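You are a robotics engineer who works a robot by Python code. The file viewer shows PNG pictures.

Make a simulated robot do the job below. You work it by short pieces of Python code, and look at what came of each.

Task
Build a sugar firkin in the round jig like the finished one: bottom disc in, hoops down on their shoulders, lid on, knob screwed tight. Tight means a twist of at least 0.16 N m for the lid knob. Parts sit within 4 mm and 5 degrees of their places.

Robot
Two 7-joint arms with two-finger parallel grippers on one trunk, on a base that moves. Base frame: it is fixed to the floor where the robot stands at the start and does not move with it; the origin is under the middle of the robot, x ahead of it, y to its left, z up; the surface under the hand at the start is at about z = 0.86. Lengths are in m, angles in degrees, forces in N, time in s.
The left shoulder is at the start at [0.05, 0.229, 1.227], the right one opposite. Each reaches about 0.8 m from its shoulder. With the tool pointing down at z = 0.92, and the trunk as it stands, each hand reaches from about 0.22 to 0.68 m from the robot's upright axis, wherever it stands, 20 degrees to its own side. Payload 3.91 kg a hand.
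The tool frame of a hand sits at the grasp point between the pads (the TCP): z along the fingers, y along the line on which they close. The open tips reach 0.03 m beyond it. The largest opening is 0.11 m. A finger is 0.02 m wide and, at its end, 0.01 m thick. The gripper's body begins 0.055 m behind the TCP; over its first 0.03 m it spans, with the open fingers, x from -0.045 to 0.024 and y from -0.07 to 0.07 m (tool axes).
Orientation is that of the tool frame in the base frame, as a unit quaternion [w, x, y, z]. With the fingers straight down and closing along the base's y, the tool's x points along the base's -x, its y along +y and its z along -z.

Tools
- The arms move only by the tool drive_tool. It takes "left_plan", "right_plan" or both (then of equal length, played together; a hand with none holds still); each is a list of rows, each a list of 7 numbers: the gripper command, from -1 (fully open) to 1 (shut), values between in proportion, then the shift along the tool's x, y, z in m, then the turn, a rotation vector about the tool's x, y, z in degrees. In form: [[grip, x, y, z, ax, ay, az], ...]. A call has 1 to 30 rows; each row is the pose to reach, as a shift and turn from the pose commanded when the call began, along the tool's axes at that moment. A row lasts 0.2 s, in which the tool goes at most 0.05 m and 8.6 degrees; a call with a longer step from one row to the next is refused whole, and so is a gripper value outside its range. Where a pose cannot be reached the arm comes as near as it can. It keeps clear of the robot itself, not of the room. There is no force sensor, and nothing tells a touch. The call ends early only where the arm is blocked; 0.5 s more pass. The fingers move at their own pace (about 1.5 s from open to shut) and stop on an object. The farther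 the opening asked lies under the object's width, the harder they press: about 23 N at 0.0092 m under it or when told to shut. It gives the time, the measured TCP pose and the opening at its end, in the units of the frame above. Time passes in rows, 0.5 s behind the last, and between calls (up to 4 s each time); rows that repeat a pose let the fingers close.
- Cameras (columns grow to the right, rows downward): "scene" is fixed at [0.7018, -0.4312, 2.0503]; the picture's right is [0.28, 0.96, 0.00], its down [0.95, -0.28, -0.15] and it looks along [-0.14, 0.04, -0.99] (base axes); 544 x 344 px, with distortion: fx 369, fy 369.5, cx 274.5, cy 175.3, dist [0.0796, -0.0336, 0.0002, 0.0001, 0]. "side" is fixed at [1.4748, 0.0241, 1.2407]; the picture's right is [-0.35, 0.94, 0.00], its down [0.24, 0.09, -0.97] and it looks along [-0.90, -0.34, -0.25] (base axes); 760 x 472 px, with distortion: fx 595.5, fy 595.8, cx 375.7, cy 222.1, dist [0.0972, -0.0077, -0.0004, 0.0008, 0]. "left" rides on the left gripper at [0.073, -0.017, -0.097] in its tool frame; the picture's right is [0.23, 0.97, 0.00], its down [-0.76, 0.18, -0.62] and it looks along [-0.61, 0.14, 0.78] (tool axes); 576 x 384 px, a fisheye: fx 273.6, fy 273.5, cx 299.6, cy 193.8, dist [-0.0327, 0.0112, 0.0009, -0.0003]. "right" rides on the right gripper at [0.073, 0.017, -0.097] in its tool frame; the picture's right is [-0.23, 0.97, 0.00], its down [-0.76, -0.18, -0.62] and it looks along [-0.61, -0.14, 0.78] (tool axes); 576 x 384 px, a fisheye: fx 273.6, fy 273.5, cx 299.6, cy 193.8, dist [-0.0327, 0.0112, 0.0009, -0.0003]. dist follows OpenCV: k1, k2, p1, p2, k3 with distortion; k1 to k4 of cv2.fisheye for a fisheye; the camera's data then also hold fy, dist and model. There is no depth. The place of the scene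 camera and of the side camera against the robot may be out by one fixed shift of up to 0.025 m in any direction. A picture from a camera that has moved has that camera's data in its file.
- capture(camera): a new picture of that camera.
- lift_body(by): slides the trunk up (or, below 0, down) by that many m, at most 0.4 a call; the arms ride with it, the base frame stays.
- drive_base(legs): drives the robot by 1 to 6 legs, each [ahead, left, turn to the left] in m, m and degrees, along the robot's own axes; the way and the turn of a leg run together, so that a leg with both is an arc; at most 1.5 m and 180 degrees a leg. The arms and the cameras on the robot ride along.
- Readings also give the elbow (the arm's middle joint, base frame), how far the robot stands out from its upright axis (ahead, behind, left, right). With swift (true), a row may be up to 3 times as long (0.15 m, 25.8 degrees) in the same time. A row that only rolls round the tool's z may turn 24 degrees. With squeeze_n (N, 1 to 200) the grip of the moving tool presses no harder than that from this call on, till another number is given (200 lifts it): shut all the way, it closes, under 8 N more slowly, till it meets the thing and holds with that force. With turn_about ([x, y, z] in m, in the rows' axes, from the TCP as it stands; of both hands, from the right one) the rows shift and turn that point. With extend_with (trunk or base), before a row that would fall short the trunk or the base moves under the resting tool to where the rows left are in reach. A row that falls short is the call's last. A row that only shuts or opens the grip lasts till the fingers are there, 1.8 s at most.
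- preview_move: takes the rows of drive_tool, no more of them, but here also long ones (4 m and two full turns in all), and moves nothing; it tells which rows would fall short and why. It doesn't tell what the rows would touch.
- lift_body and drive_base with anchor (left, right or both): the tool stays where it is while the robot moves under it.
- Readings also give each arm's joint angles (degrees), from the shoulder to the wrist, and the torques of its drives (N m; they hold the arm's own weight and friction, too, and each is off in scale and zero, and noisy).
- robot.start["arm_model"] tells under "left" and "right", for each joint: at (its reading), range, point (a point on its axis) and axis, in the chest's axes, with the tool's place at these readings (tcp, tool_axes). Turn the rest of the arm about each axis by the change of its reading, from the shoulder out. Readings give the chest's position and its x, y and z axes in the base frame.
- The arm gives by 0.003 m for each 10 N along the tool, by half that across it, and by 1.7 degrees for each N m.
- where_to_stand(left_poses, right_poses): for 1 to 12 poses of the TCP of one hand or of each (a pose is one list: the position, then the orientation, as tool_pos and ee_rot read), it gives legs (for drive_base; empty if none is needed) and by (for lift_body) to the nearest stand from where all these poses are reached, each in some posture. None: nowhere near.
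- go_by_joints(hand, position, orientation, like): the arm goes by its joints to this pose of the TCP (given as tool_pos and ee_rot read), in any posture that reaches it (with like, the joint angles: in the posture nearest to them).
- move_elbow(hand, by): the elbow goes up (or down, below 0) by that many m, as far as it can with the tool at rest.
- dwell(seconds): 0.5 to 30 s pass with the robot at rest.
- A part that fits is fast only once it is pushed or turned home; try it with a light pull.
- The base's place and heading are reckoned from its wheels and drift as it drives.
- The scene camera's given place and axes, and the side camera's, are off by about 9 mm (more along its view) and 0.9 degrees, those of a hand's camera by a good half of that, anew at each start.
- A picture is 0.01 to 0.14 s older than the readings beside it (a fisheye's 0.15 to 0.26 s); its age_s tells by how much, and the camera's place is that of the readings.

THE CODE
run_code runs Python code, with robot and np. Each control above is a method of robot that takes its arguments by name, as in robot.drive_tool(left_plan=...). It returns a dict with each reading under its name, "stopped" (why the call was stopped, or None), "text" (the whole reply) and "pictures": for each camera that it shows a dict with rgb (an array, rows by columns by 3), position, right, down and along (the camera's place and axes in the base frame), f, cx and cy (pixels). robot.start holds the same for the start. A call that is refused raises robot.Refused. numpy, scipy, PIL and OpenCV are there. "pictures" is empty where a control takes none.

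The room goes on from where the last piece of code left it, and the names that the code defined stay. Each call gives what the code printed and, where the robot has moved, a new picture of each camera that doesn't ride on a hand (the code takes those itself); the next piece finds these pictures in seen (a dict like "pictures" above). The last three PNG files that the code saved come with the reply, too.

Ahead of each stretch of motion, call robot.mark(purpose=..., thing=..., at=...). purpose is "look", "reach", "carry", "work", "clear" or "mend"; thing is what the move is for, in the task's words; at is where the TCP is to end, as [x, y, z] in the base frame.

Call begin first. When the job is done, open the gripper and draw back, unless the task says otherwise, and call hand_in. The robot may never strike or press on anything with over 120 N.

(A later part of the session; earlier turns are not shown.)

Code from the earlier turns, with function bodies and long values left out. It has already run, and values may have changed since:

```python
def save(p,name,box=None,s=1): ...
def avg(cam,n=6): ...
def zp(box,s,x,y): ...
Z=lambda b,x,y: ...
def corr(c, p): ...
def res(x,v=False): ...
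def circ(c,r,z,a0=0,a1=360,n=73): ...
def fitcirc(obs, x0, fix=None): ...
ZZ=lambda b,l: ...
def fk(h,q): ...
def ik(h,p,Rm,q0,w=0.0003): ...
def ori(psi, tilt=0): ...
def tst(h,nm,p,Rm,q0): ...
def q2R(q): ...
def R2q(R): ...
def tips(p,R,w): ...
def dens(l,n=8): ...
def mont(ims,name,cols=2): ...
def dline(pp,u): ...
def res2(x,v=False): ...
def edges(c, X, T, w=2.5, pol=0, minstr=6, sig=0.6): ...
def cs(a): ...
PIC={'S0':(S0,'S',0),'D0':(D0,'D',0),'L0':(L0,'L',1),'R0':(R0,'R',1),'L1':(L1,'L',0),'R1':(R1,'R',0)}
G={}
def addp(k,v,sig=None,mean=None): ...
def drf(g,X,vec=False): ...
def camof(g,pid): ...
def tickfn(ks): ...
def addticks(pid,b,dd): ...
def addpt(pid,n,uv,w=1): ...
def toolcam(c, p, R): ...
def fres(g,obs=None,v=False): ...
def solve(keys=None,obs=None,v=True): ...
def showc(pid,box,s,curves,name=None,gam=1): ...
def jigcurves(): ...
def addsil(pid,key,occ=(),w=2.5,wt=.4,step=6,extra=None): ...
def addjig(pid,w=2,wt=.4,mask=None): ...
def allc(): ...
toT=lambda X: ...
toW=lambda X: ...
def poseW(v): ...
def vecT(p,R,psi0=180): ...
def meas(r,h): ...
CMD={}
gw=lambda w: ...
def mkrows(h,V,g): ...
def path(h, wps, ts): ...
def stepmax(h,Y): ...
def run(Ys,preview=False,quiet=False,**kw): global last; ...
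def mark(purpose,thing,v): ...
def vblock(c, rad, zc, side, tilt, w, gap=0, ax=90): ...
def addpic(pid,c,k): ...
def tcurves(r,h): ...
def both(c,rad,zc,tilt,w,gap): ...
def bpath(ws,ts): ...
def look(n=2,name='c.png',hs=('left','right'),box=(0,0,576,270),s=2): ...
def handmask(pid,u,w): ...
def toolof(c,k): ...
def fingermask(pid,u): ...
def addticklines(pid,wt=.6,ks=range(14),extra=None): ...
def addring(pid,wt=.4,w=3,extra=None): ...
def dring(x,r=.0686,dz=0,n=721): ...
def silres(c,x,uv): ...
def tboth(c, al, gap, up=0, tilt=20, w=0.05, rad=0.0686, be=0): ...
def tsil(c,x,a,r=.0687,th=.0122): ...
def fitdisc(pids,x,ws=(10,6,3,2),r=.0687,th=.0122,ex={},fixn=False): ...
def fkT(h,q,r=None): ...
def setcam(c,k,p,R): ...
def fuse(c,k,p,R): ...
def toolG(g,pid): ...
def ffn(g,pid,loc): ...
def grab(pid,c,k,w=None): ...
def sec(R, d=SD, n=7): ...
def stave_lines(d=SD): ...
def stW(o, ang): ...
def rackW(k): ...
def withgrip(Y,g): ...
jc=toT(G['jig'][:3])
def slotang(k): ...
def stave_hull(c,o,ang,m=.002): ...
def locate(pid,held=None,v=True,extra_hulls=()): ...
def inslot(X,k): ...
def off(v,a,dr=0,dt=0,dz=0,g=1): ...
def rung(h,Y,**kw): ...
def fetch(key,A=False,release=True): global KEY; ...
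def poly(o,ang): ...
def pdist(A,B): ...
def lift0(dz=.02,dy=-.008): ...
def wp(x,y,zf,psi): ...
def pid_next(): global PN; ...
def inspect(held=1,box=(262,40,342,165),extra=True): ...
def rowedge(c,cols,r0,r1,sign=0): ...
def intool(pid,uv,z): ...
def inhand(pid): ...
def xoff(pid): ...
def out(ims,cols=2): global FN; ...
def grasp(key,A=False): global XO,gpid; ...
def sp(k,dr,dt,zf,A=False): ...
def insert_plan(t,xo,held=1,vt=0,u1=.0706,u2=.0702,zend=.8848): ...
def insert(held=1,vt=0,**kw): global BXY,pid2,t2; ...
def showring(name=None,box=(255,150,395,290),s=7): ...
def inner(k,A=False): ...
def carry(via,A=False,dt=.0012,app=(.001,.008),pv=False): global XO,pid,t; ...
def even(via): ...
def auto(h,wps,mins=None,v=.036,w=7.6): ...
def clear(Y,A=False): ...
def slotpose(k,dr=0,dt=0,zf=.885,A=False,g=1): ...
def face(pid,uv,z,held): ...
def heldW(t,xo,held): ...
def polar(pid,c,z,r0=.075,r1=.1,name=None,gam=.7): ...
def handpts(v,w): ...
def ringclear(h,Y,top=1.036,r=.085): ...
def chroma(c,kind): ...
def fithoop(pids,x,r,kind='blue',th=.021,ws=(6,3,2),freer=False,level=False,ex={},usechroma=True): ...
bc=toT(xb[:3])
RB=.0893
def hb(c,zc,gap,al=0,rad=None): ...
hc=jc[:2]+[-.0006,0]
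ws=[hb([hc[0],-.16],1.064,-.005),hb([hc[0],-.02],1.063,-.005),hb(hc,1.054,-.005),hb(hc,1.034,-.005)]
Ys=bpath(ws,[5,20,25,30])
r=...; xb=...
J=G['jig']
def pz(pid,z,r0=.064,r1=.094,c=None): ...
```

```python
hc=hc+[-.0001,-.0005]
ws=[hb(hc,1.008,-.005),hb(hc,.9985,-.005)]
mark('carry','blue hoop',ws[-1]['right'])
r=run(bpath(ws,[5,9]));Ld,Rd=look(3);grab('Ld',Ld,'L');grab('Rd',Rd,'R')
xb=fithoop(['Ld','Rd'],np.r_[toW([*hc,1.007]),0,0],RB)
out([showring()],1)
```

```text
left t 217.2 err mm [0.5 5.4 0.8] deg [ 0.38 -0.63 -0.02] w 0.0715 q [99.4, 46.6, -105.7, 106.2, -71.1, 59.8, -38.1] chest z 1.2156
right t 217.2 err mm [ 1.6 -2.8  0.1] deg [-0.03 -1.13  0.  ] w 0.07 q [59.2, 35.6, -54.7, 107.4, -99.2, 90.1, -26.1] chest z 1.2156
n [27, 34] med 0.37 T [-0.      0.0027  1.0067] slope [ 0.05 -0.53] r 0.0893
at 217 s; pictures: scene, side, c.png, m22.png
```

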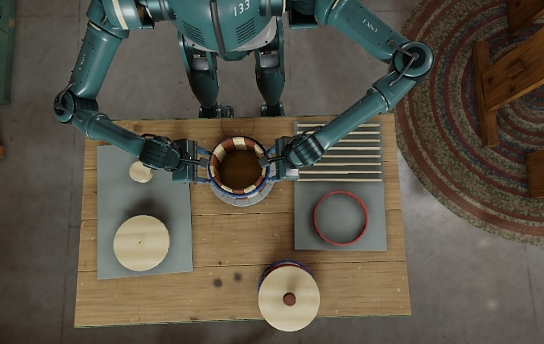

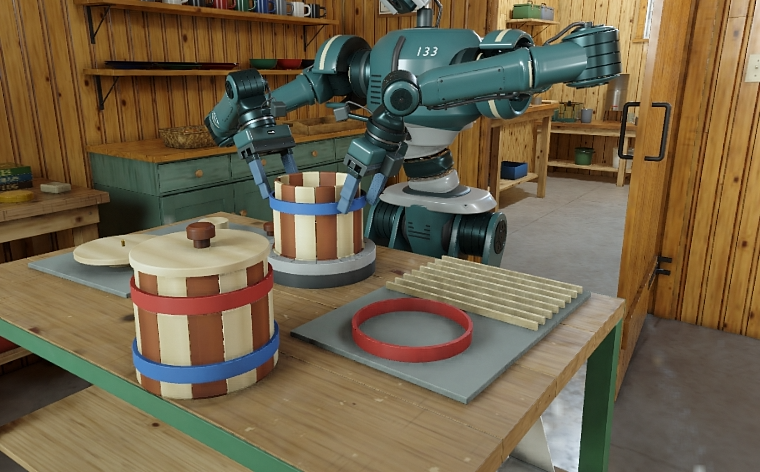

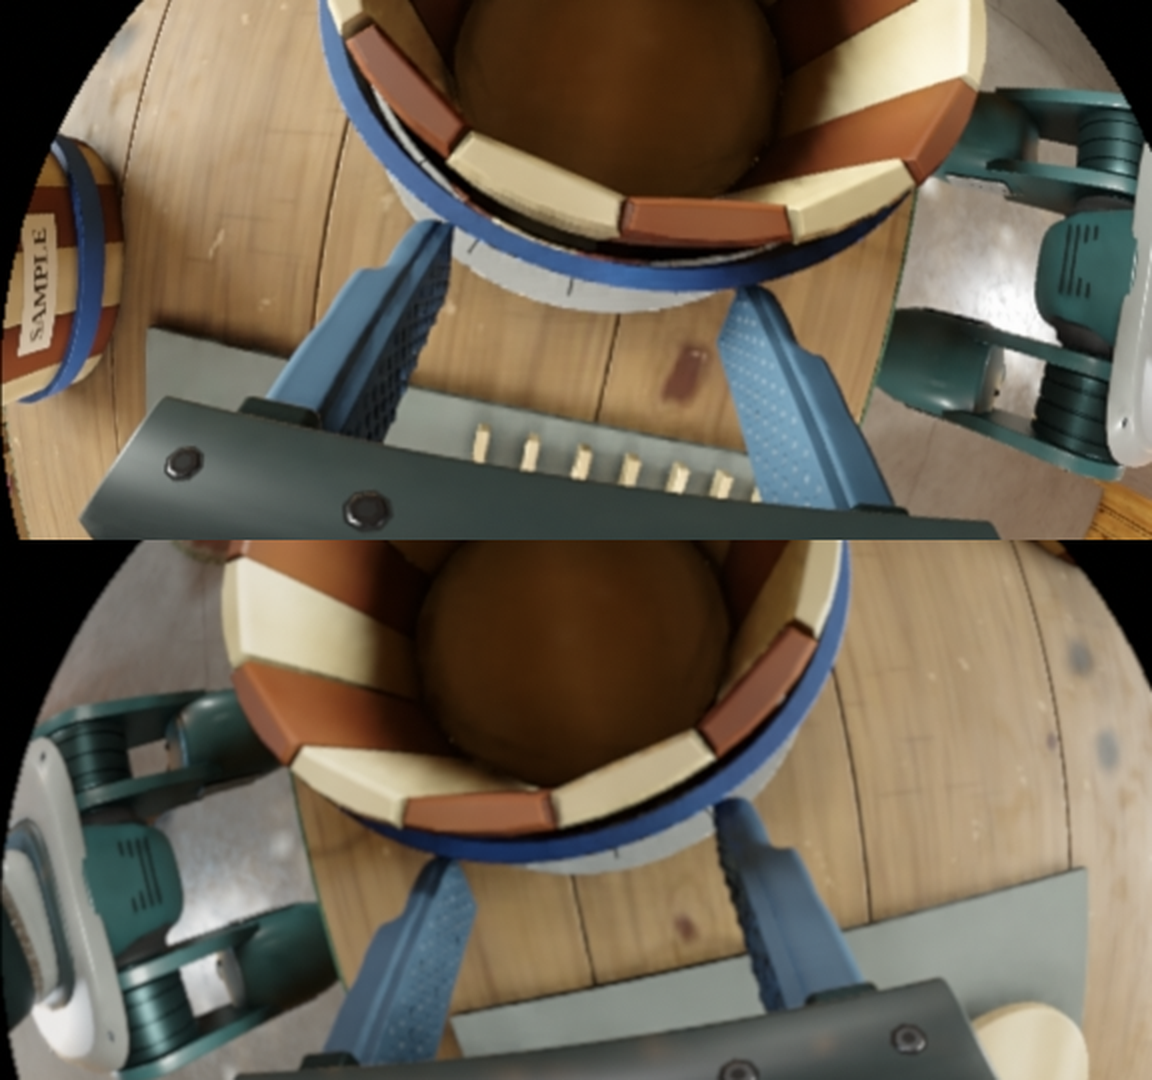

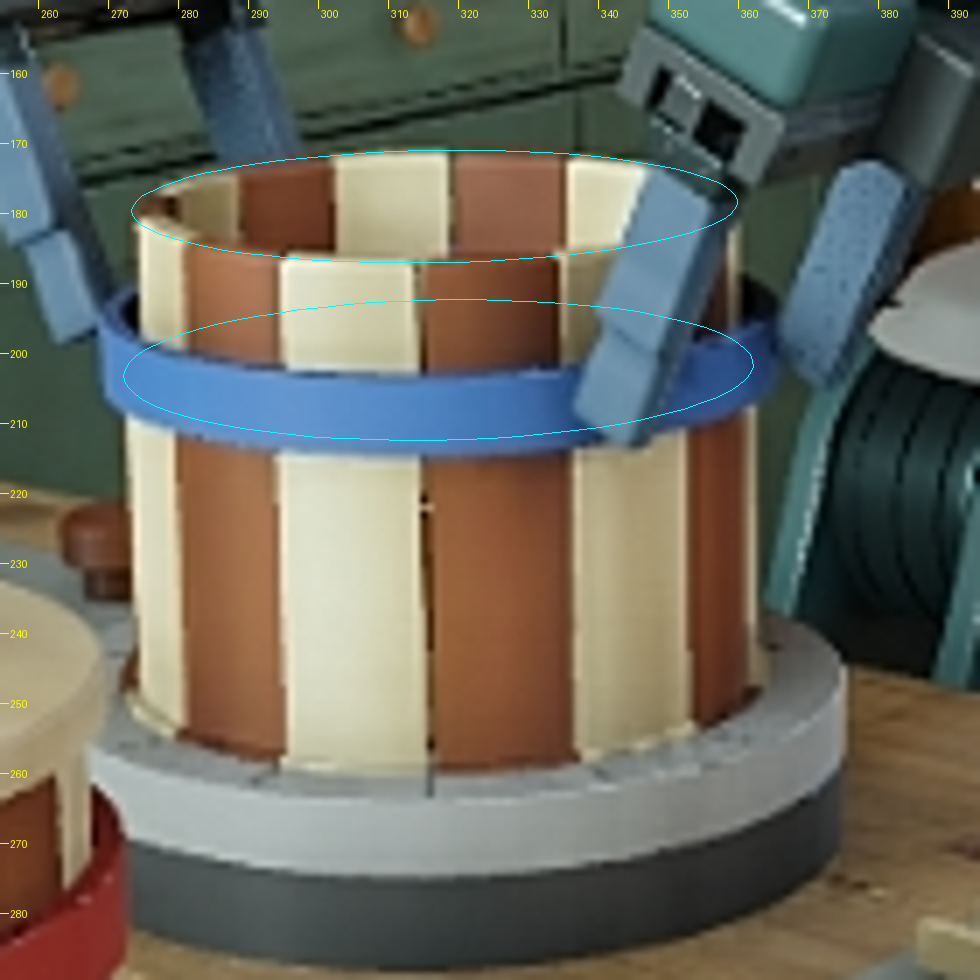

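```python
hc=hc+[-.0002,-.0007]
ws=[hb(hc,.985,-.005),hb(hc,.932,-.005),hb(hc,.9198,-.005)]
Ys=bpath(ws,[3,12,17]);print(ringclear('left',Ys['left']),ringclear('right',Ys['right']))
Q=handpts(ws[-1]['left'][:6],.07);d=np.linalg.norm(Q[:,:2]-jc[:2],axis=1);print(np.round(Q[(d<.1)&(Q[:,2]<1.06)],3))
r=run(Ys,True)
```

```text
[0 0 0 0 0 0 0 0 0 0 0 0 0 0 0 0 0] [0 0 0 0 0 0 0 0 0 0 0 0 0 0 0 0 0]
[[ 0.033  0.078  0.92 ]
 [ 0.043  0.078  0.92 ]
 [-0.037  0.078  0.92 ]
 [-0.047  0.078  0.92 ]
 [-0.002  0.101  1.003]
 [ 0.033  0.056  1.057]
 [-0.037  0.056  1.057]]
left 17 steps 0.007 0.0
right 17 steps 0.007 0.0
every row is in reach
at 217 s; pictures: scene, side
```

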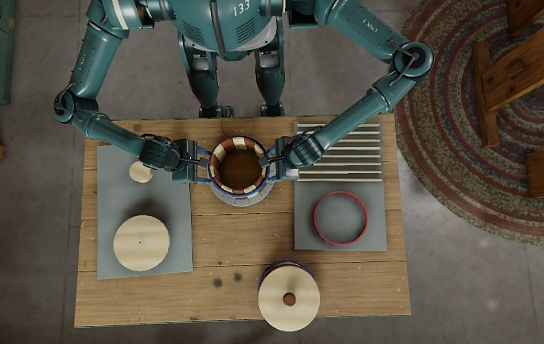

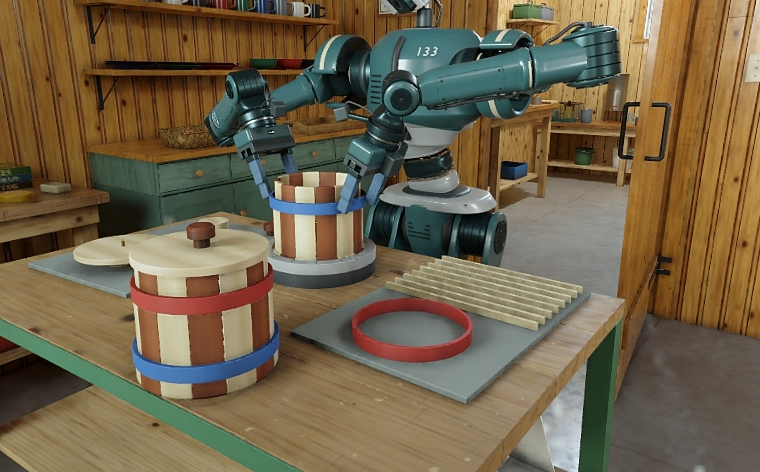

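```python
mark('carry','blue hoop',ws[-1]['right'])
r=run(Ys);Le,Re=look(3);grab('Le',Le,'L');grab('Re',Re,'R')
c=avg('side',4);PIC['Dx']=(c,'D',0)
out([showc('Dx',(255,150,395,290),10,[circ(J,.0893,.9087,-60,100),circ(J,.0893,.9297,-60,100)])],1)
```

```text
left t 220.9 err mm [ 1.4  4.6 -1.2] deg [ 0.38 -0.63 -0.02] w 0.0715 q [90.3, 44.6, -109.0, 103.3, -78.0, 51.8, -39.6] chest z 1.2156
right t 220.9 err mm [ 1.5 -4.8 -0.7] deg [-0.13 -1.12  0.02] w 0.0699 q [51.4, 36.4, -58.9, 104.7, -105.9, 81.7, -31.2] chest z 1.2156
at 221 s; pictures: scene, side, c.png, m23.png
```

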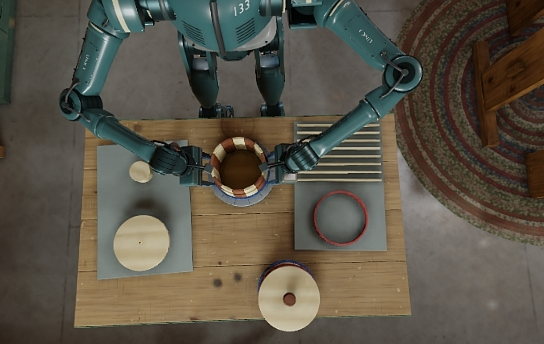

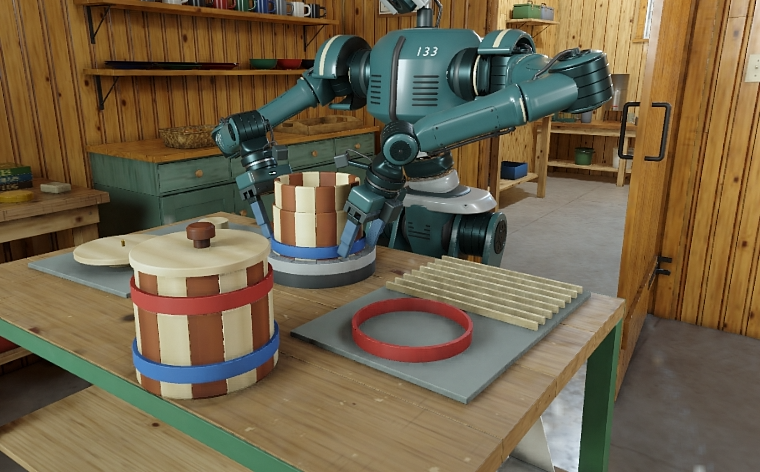

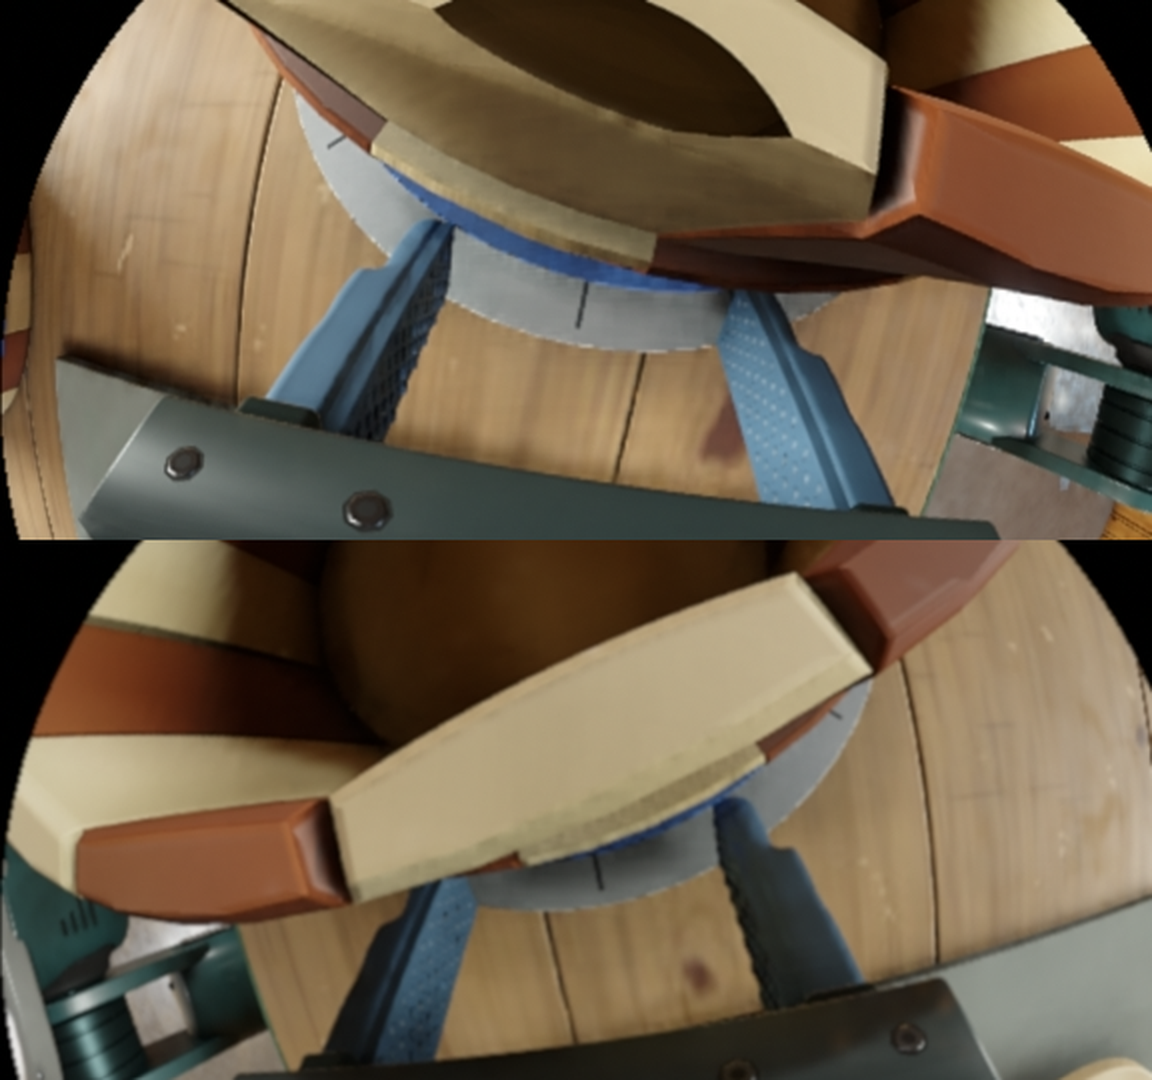

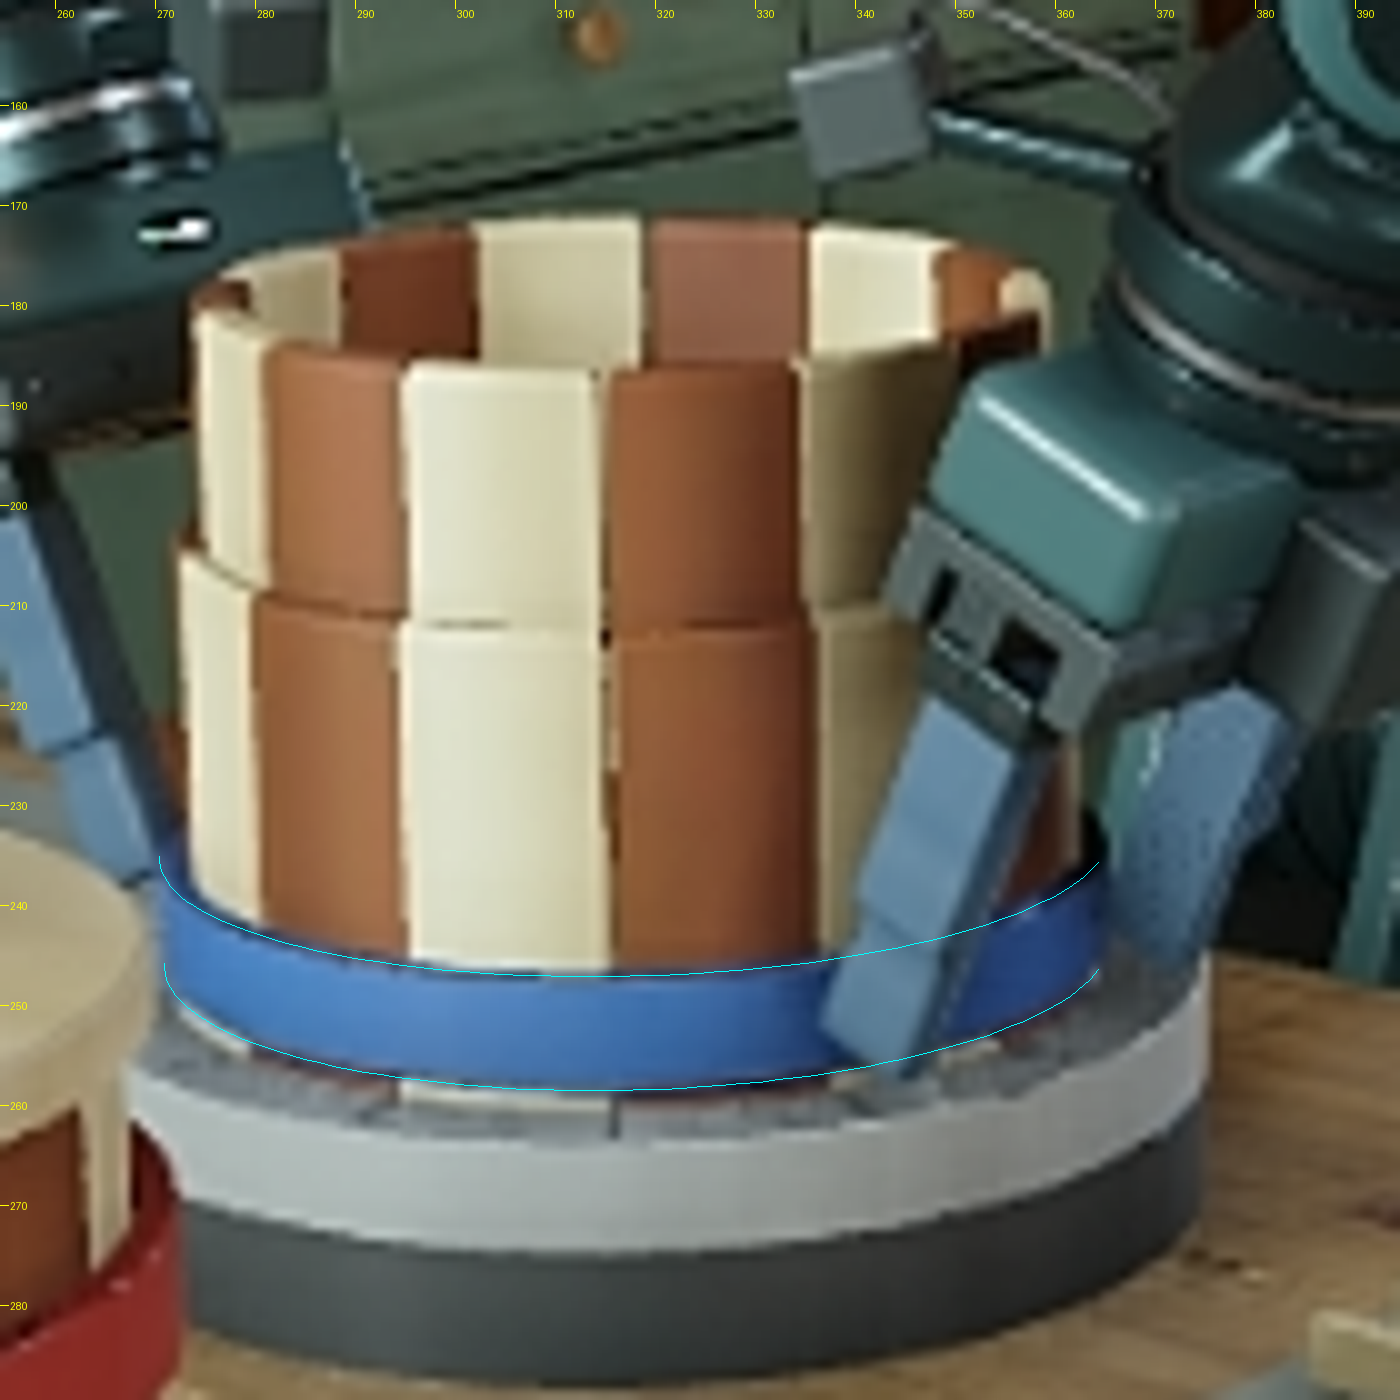

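```python
rc=toT([.7041,-.2140,.8895]);stud=toT(G['lid'][:3]);print(rc,stud,toT(G['stud']))
w0=hb(hc,.9203,.001);w1=hb(hc,.930,.022)
hL=np.r_[rc[0]-.0826,rc[1],.945,270,0,0,gw(.03)]
def tippose(tip,psi,tilt,w): return np.r_[np.array(tip)-ori(psi,tilt)@[0,0,.03],psi,tilt,0,gw(w)]
hR=tippose([stud[0],stud[1],.94],0,8,.03)
Ys={'left':path('left',[w0['left'],w1['left'],[.02,.20,.985,270,13,0,gw(.05)],hL],[3,6,12,20]),
    'right':path('right',[w0['right'],w1['right'],[.04,-.20,1.0,62,19,0,gw(.05)],hR],[3,6,11,20])}
print(ringclear('left',Ys['left']),ringclear('right',Ys['right']))
r=run(Ys,True)
if 'every row' in r['text']:
    mark('reach','red hoop',hL);r=run(Ys)
    Lf,Rf=look(3);grab('Lf',Lf,'L');grab('Rf',Rf,'R')
```

```text
[0.1505 0.3094 0.8895] [ 0.2084 -0.3053  0.9023] [ 0.2084 -0.3061  0.9128]
[  0   1   4   8  15  24  33  44  52  59  65  70  75  82  91  96 103 110 116 120] [  0   2   5   9  16  25  35  45  57  70  84  88  97 111 132 153 170 188 200 207]
left 20 steps 0.020 2.6
right 20 steps 0.029 9.1
every row is in reach
Traceback (most recent call last):
  File "code67", line 12, in <module>
    mark('reach','red hoop',hL);r=run(Ys)
                                  ~~~^^^^
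  File "code17", line 34, in run
    elif not kw.pop('roll',False): assert a<.0499 and b<8.59,(h,a,b)
                                          ^^^^^^^^^^^^^^^^^^
AssertionError: ('right', np.float64(0.028645869547119125), np.float64(9.066330692695395))
at 221 s; pictures: scene, side
```

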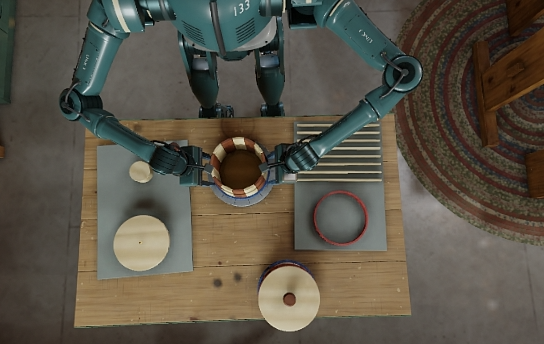

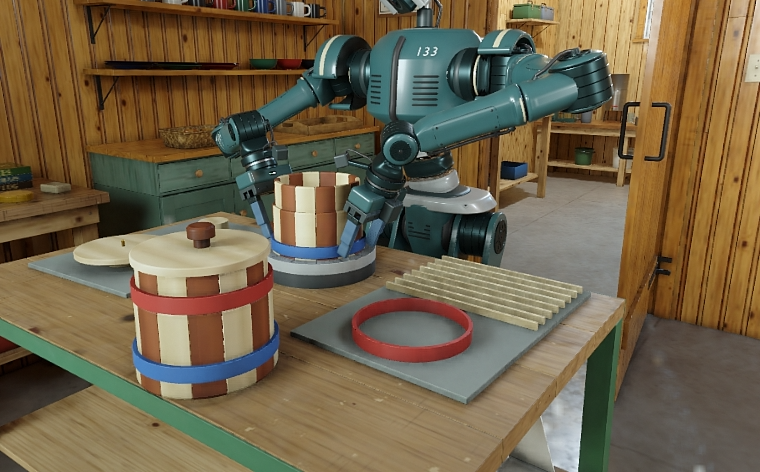

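```python
Ys={'left':path('left',[w0['left'],w1['left'],[.02,.20,.985,270,13,0,gw(.05)],hL],[3,6,13,22]),
    'right':path('right',[w0['right'],w1['right'],[.04,-.20,1.0,62,19,0,gw(.05)],hR],[3,6,11,22])}
mark('reach','red hoop',hL);r=run(Ys)
Lf,Rf=look(3);grab('Lf',Lf,'L');grab('Rf',Rf,'R')
```

```text
left t 225.9 err mm [-1.2 -0.6 -0.3] deg [ 0.13  0.41 -0.03] w 0.03 q [96.1, 49.8, -114.6, 82.7, -82.9, 70.7, -60.8] chest z 1.216
right t 225.9 err mm [ 1.8 -0.4  0.7] deg [-0.06 -0.15  0.11] w 0.0311 q [70.7, 27.3, -55.9, 49.6, -121.4, 89.1, 16.9] chest z 1.216
at 226 s; pictures: scene, side, c.png
```

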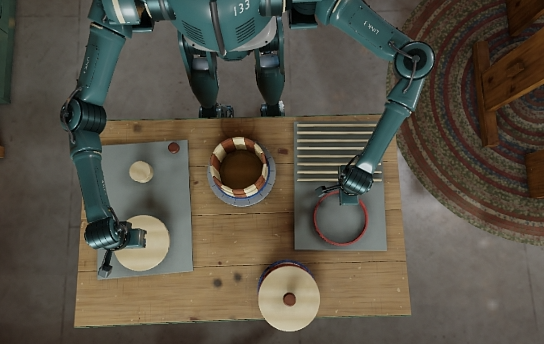

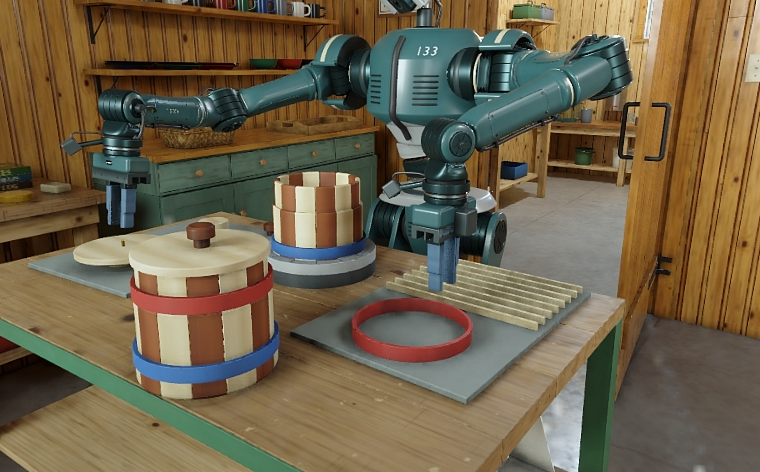

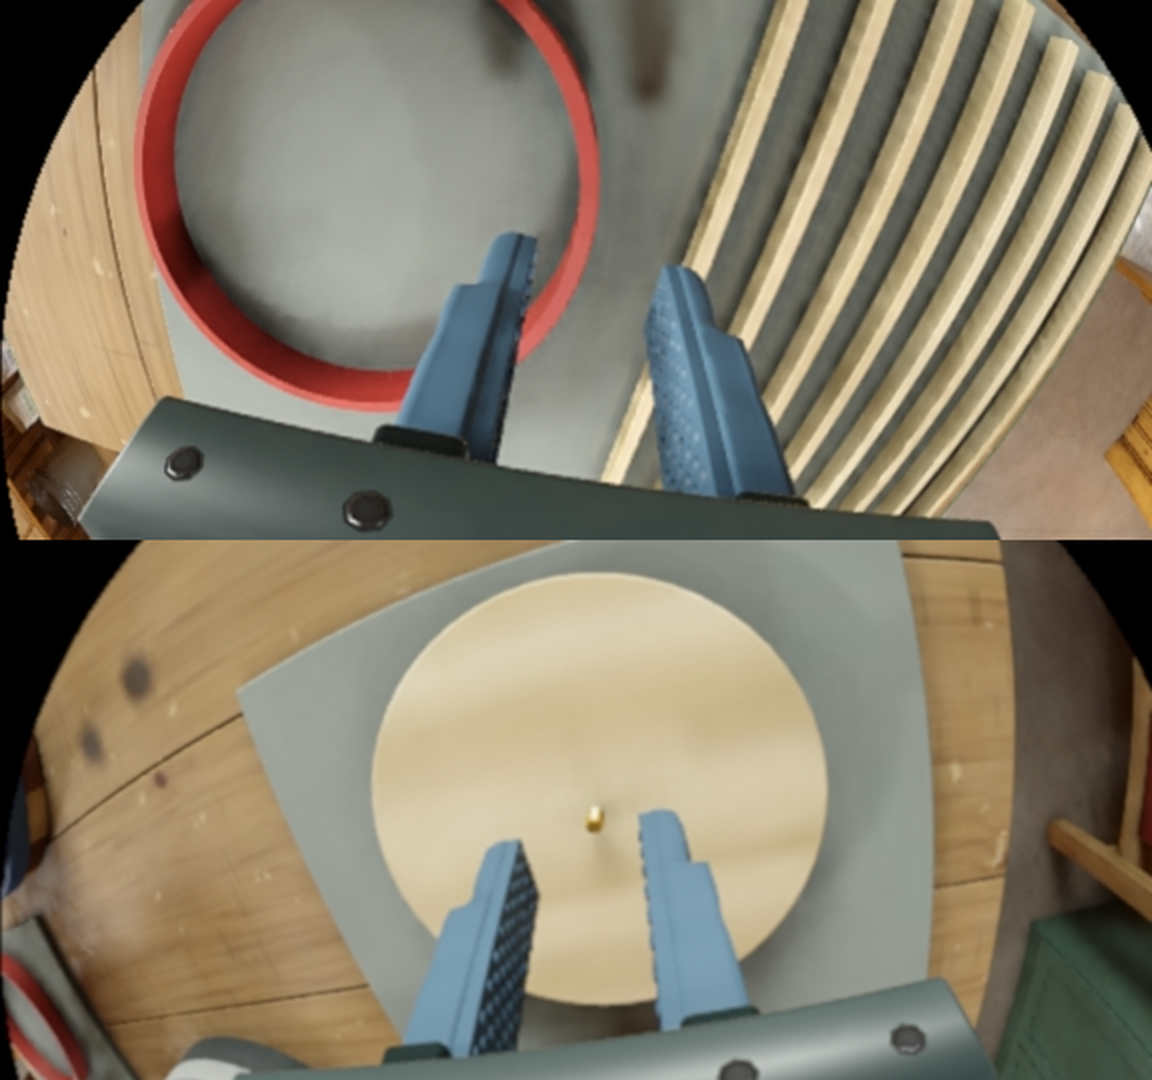

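```python
xr=fithoop(['Lf','S0','D0'],np.r_[toW(rc),0,0],.0851,'red',freer=True,level=True)
xr1=fithoop(['Lf'],xr[:5],xr[5],'red',level=True)
out([polar('Lf',xr1,xr1[2],.07,.095)],1)
```

```text
n [78, 120, 120] med 0.38 T [0.1519 0.3095 0.8895] slope [-0. -0.] r 0.0841
n [77] med 0.26 T [0.1518 0.309  0.8898] slope [-0.  0.] r 0.0841
at 226 s; pictures: m24.png
```

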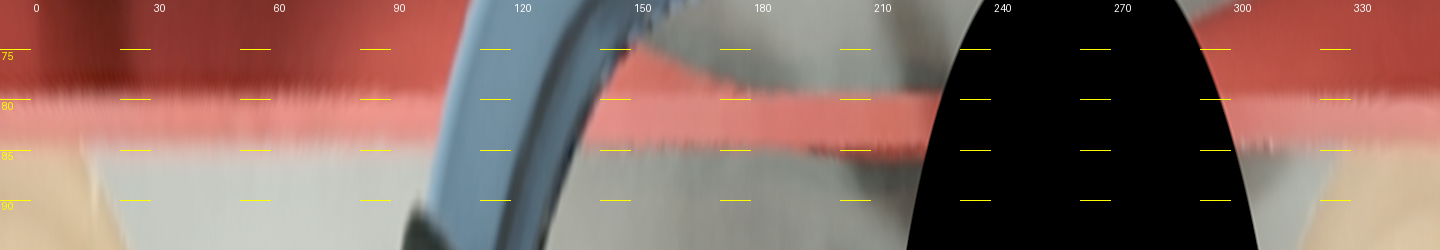

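```python
RR=.0843;rc=toT(xr1[:3])
gp=np.r_[rc[0]-.0819+.0005,rc[1]+.0006,.9108,270,0,0,gw(.016)]
mark('reach','red hoop',gp)
r=run({'left':withgrip(path('left',[gp],[4]),1)})
assert .002<r['left_width']<.008
up=np.r_[gp[0]-.012,gp[1]-.03,.975,270,0,0,1]
mark('carry','red hoop',up)
r=run({'left':path('left',[np.r_[gp[:2],gp[2]+.02,270,0,0,1],up],[3,7])})
Lg,=look(3,hs=('left',));grab('Lg',Lg,'L');PIC['Dg']=(avg('side',3),'D',0);PIC['Sg']=(avg('scene',3),'S',0)
xr=fithoop(['Lg'],np.r_[toW(up[:3]+[.082,0,-.022]),0,0],RR,'red',ws=(10,5,3,2))
xr=fithoop(['Lg','Dg'],xr[:5],RR,'red',ws=(3,2))
out([showc('Dg',(340,220,500,340),10,[dring(xr,RR),dring(xr,RR,-.021)])],1)
```

```text
left t 227.7 err mm [-0.7 -0.9 -1.9] deg [-0.03  0.34 -0.12] w 0.0047 q [91.6, 47.8, -114.8, 79.3, -83.8, 66.9, -61.7] chest z 1.216
left t 229.5 err mm [-0.3 -1.  -0.7] deg [-0.03  0.36 -0.28] w 0.0047 q [102.2, 48.7, -116.2, 88.3, -80.8, 73.4, -55.3] chest z 1.2092
n [33] med 0.11 T [0.1398 0.2771 0.9533] slope [-0.64 -0.96] r 0.0843
n [33, 115] med 0.13 T [0.1394 0.2779 0.9536] slope [-0.72 -0.44] r 0.0843
at 230 s; pictures: scene, side, c.png, m25.png
```

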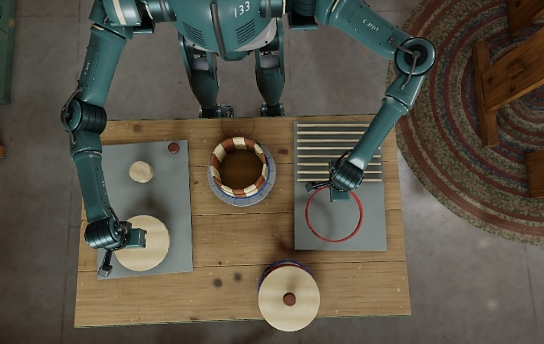

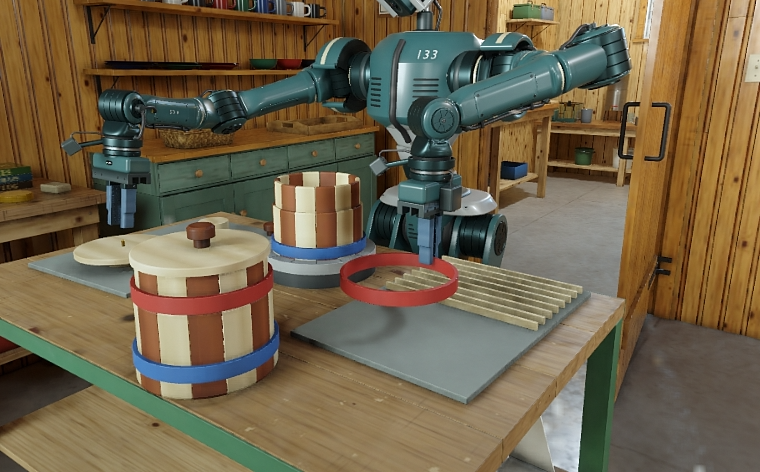

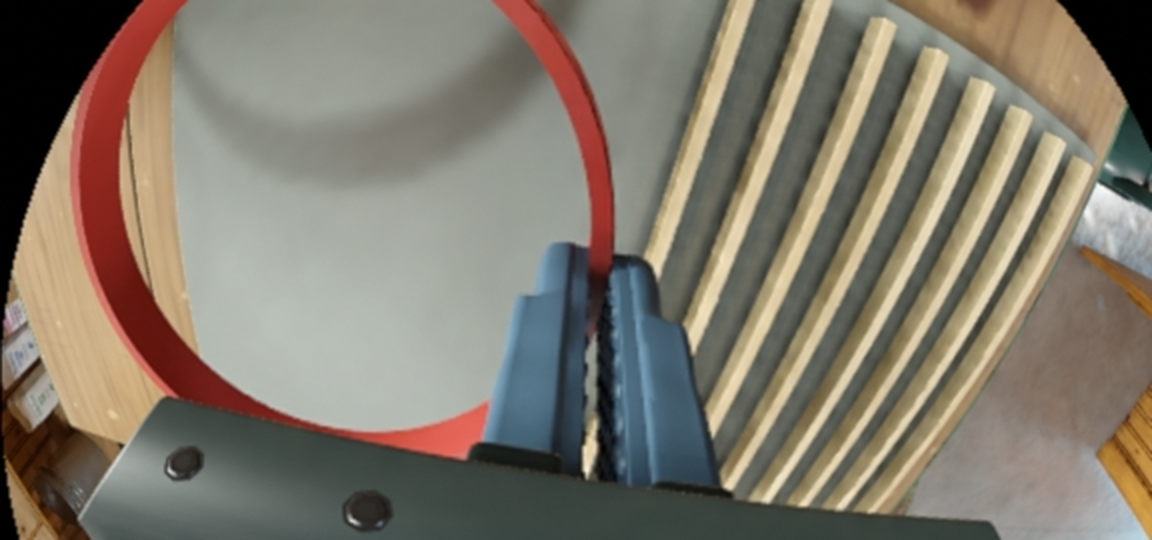

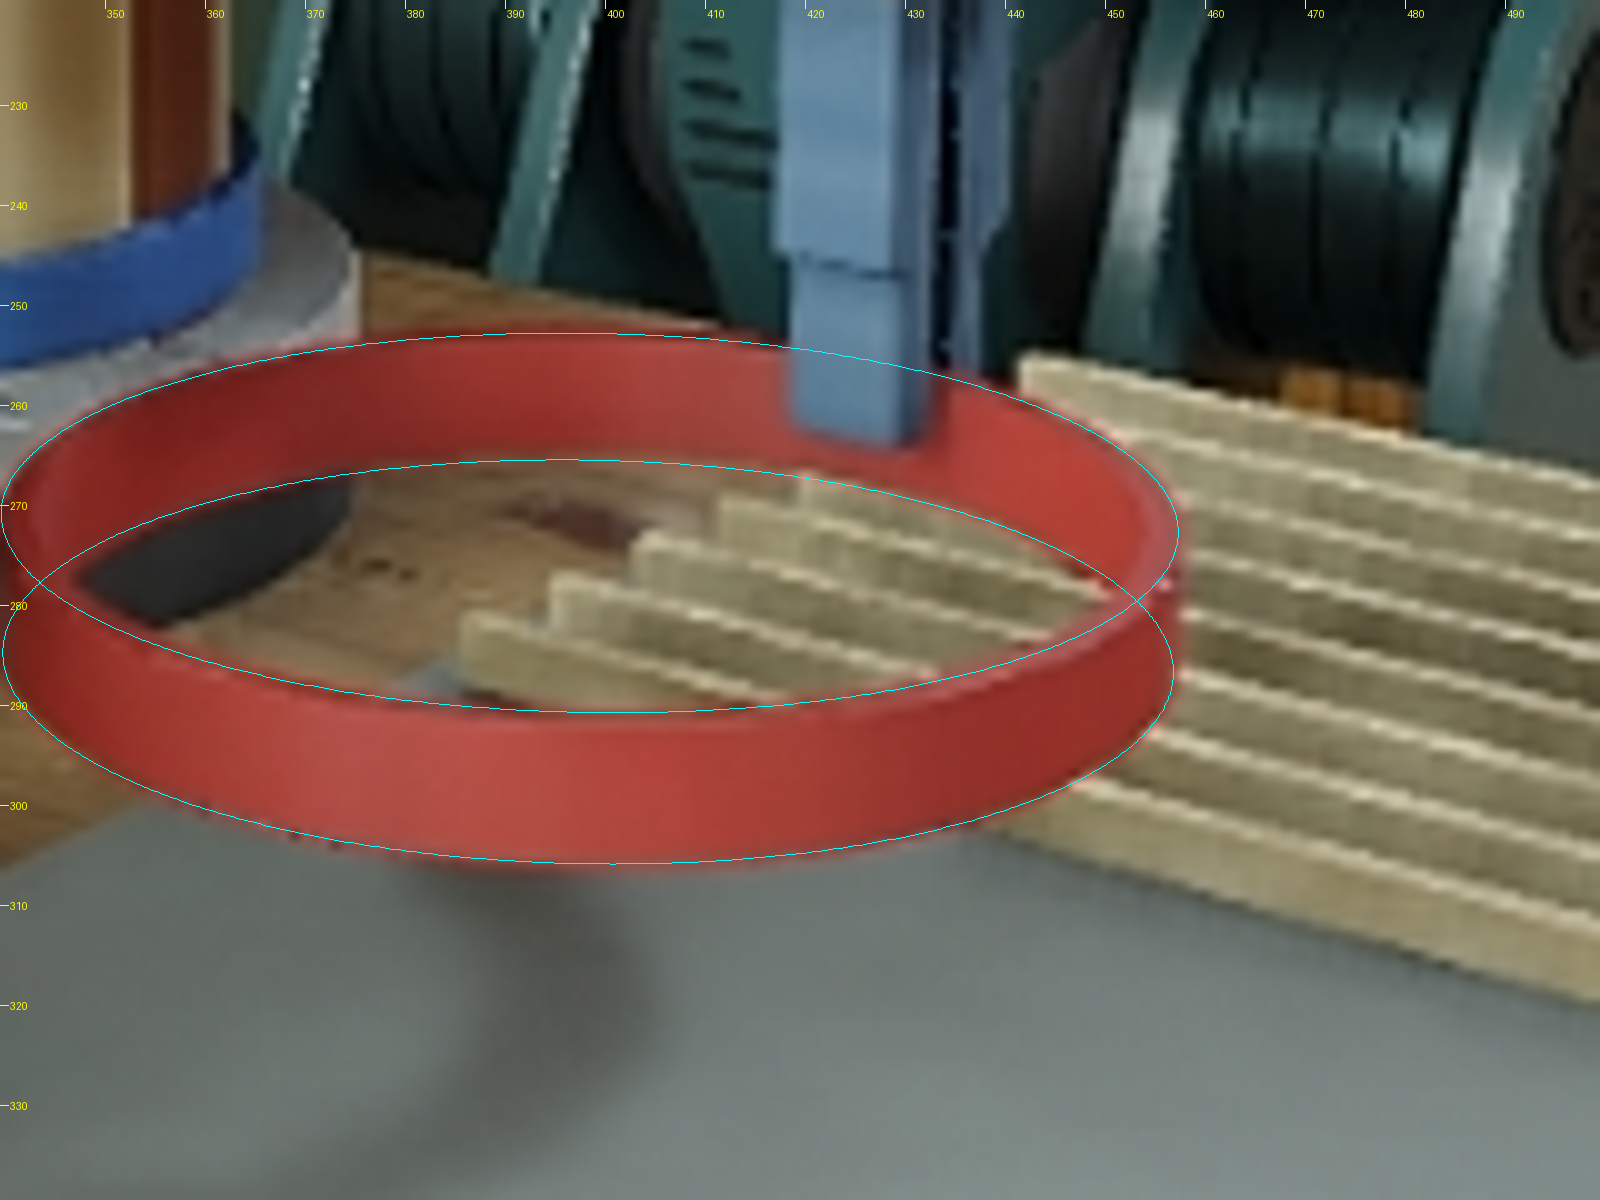

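```python
cs_=avg('scene',2);sd=avg('side',2)
save(cs_['rgb'],'a.png',s=2);save(sd['rgb'],'b.png',s=2)
print(jc, toT(xr[:3]), xr)
Y=auto('left',[[0.05,0.25,1.06,270,0,0,1],[0.0,0.15,1.112,270,0,0,1],[-0.066,0.035,1.108,270,0,0,1],[-0.0818,0.0039,1.088,270,0,0,1]],mins=[2,2,2,3],v=.03)
print(np.round(Y,4))
run({'left':Y},preview=True)
```

```text
[-0.0006  0.0015  0.9052] [0.1394 0.2779 0.9536] [ 0.6852 -0.2416  0.9536 -0.014  -0.0042  0.0843]
[[  0.0573   0.2747   0.9974 270.       0.       0.       1.    ]
 [  0.0544   0.2644   1.0304 270.       0.       0.       1.    ]
 [  0.0505   0.2514   1.058  270.       0.       0.       1.    ]
 [  0.0438   0.2348   1.0756 270.       0.       0.       1.    ]
 [  0.0326   0.2117   1.0919 270.       0.       0.       1.    ]
 [  0.0188   0.1853   1.1046 270.       0.       0.       1.    ]
 [  0.0046   0.1587   1.1115 270.       0.       0.       1.    ]
 [ -0.0093   0.133    1.1119 270.       0.       0.       1.    ]
 [ -0.0257   0.1046   1.1114 270.       0.       0.       1.    ]
 [ -0.0423   0.0762   1.1106 270.       0.       0.       1.    ]
 [ -0.0568   0.0514   1.1094 270.       0.       0.       1.    ]
 [ -0.0667   0.0337   1.1078 270.       0.       0.       1.    ]
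 [ -0.0738   0.0198   1.1017 270.       0.       0.       1.    ]
 [ -0.0795   0.0087   1.093  270.       0.       0.       1.    ]
 [ -0.0818   0.0039   1.088  270.       0.       0.       1.    ]]
left 15 steps 0.035 0.0
every row is in reach
at 230 s; pictures: scene, side, a.png, b.png
```

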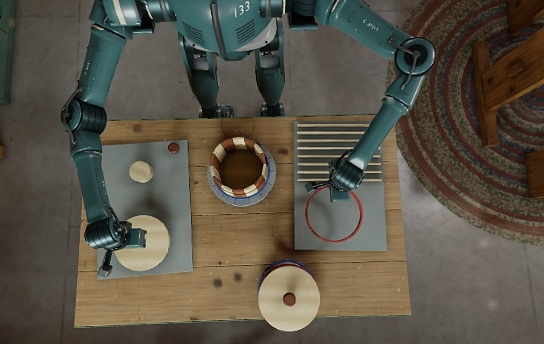

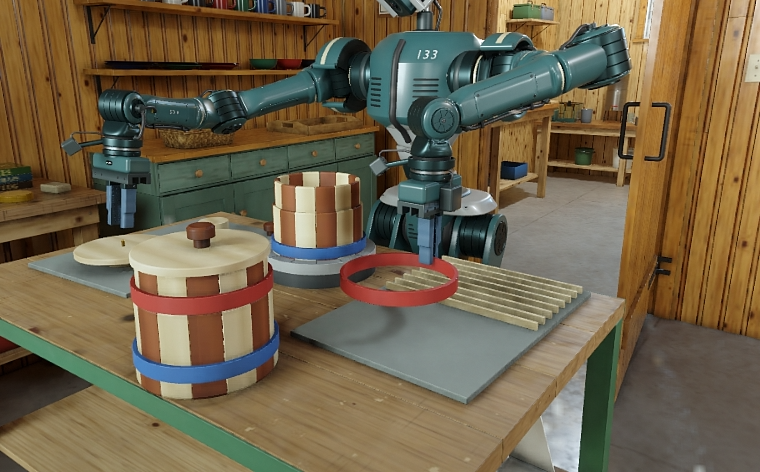

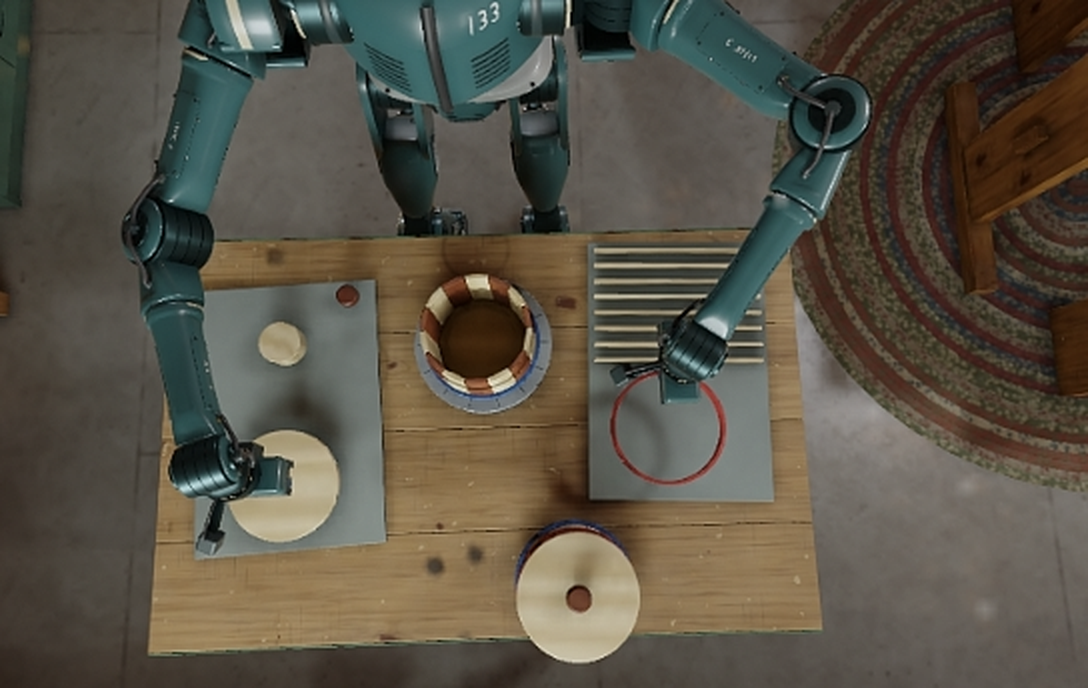

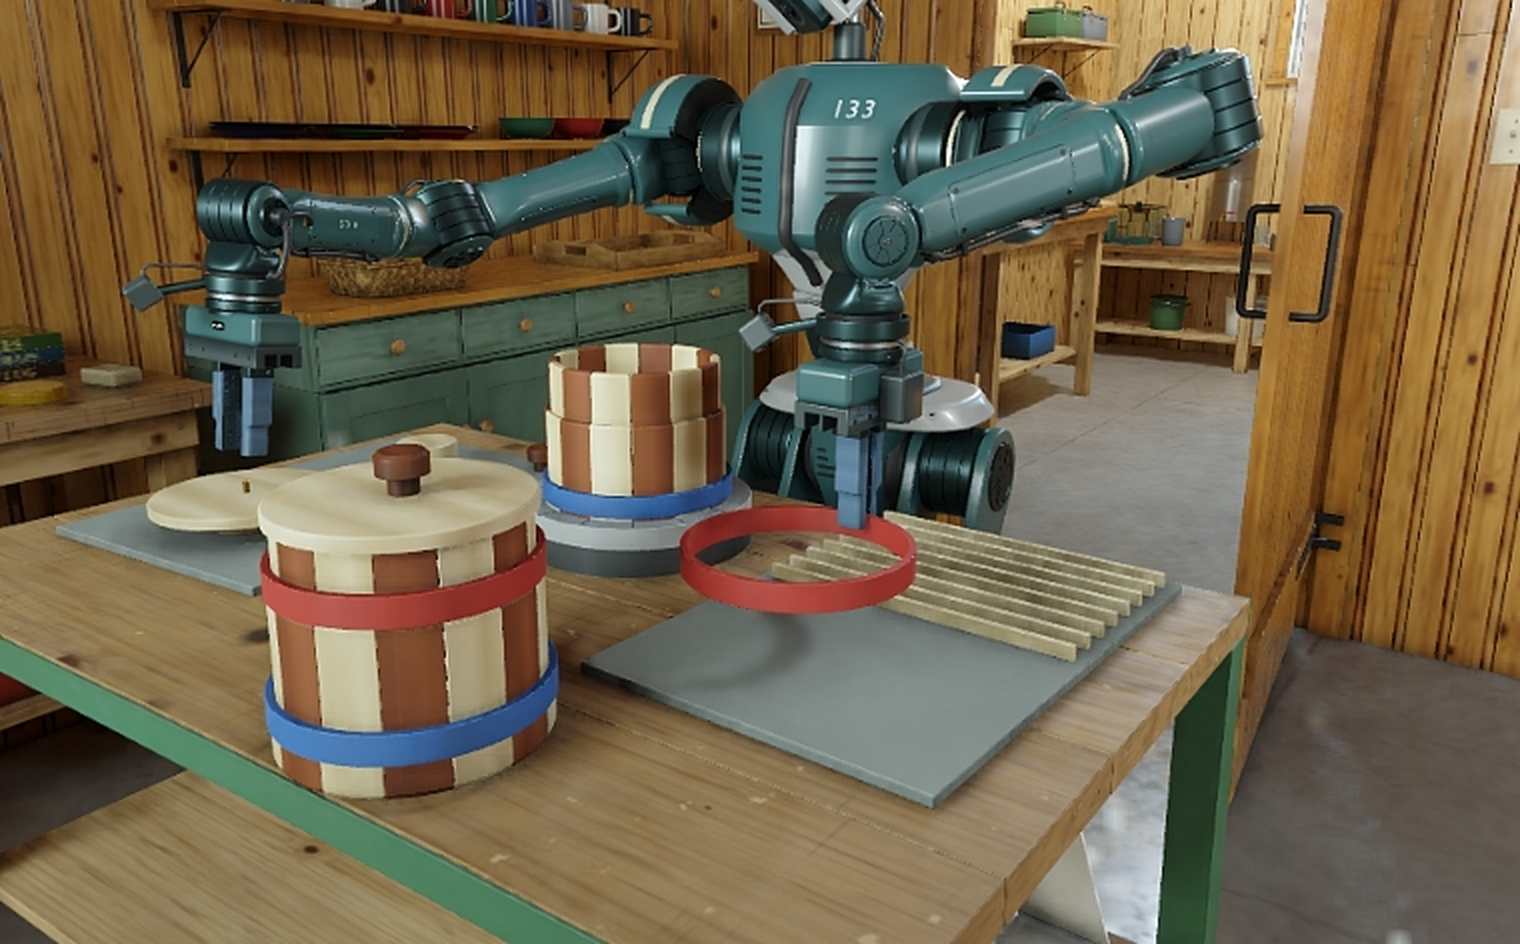

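View /tmp/b.png

```text
The path /tmp/b.png does not exist. Please provide a valid path.
```

```python
mark('carry','red hoop',[-0.0818,0.0039,1.066])
run({'left':Y})
c=avg('left',4);grab('Lh',c,'L');PIC['Dh']=(avg('side',6),'D',0);PIC['Sh']=(avg('scene',6),'S',0)
x0=np.r_[toW(CMD['left'][:3]+[0.0812,-0.002,-0.0215]),xr[3:5]]
xr1=fithoop(['Lh','Dh'],x0,.0843,'red')
xr2=fithoop(['Lh','Sh','Dh'],x0,.0843,'red')
out([showc('Lh',(0,0,576,384),2,[]),showc('Dh',(250,130,400,290),5,[])],2)
```

```text
left t 233.0 err mm [-0.6 -0.8  1.6] deg [-0.03  0.25 -0.05] w 0.0047 q [116.6, 19.4, -104.6, 110.8, -67.8, 76.8, -6.0] chest z 1.2091
n [33, 115] med 0.26 T [0.0001 0.0033 1.0685] slope [-0.6  -0.65] r 0.0843
n [34, 102, 115] med 0.27 T [0.0003 0.0027 1.0685] slope [-0.56 -0.7 ] r 0.0843
at 233 s; pictures: scene, side
```

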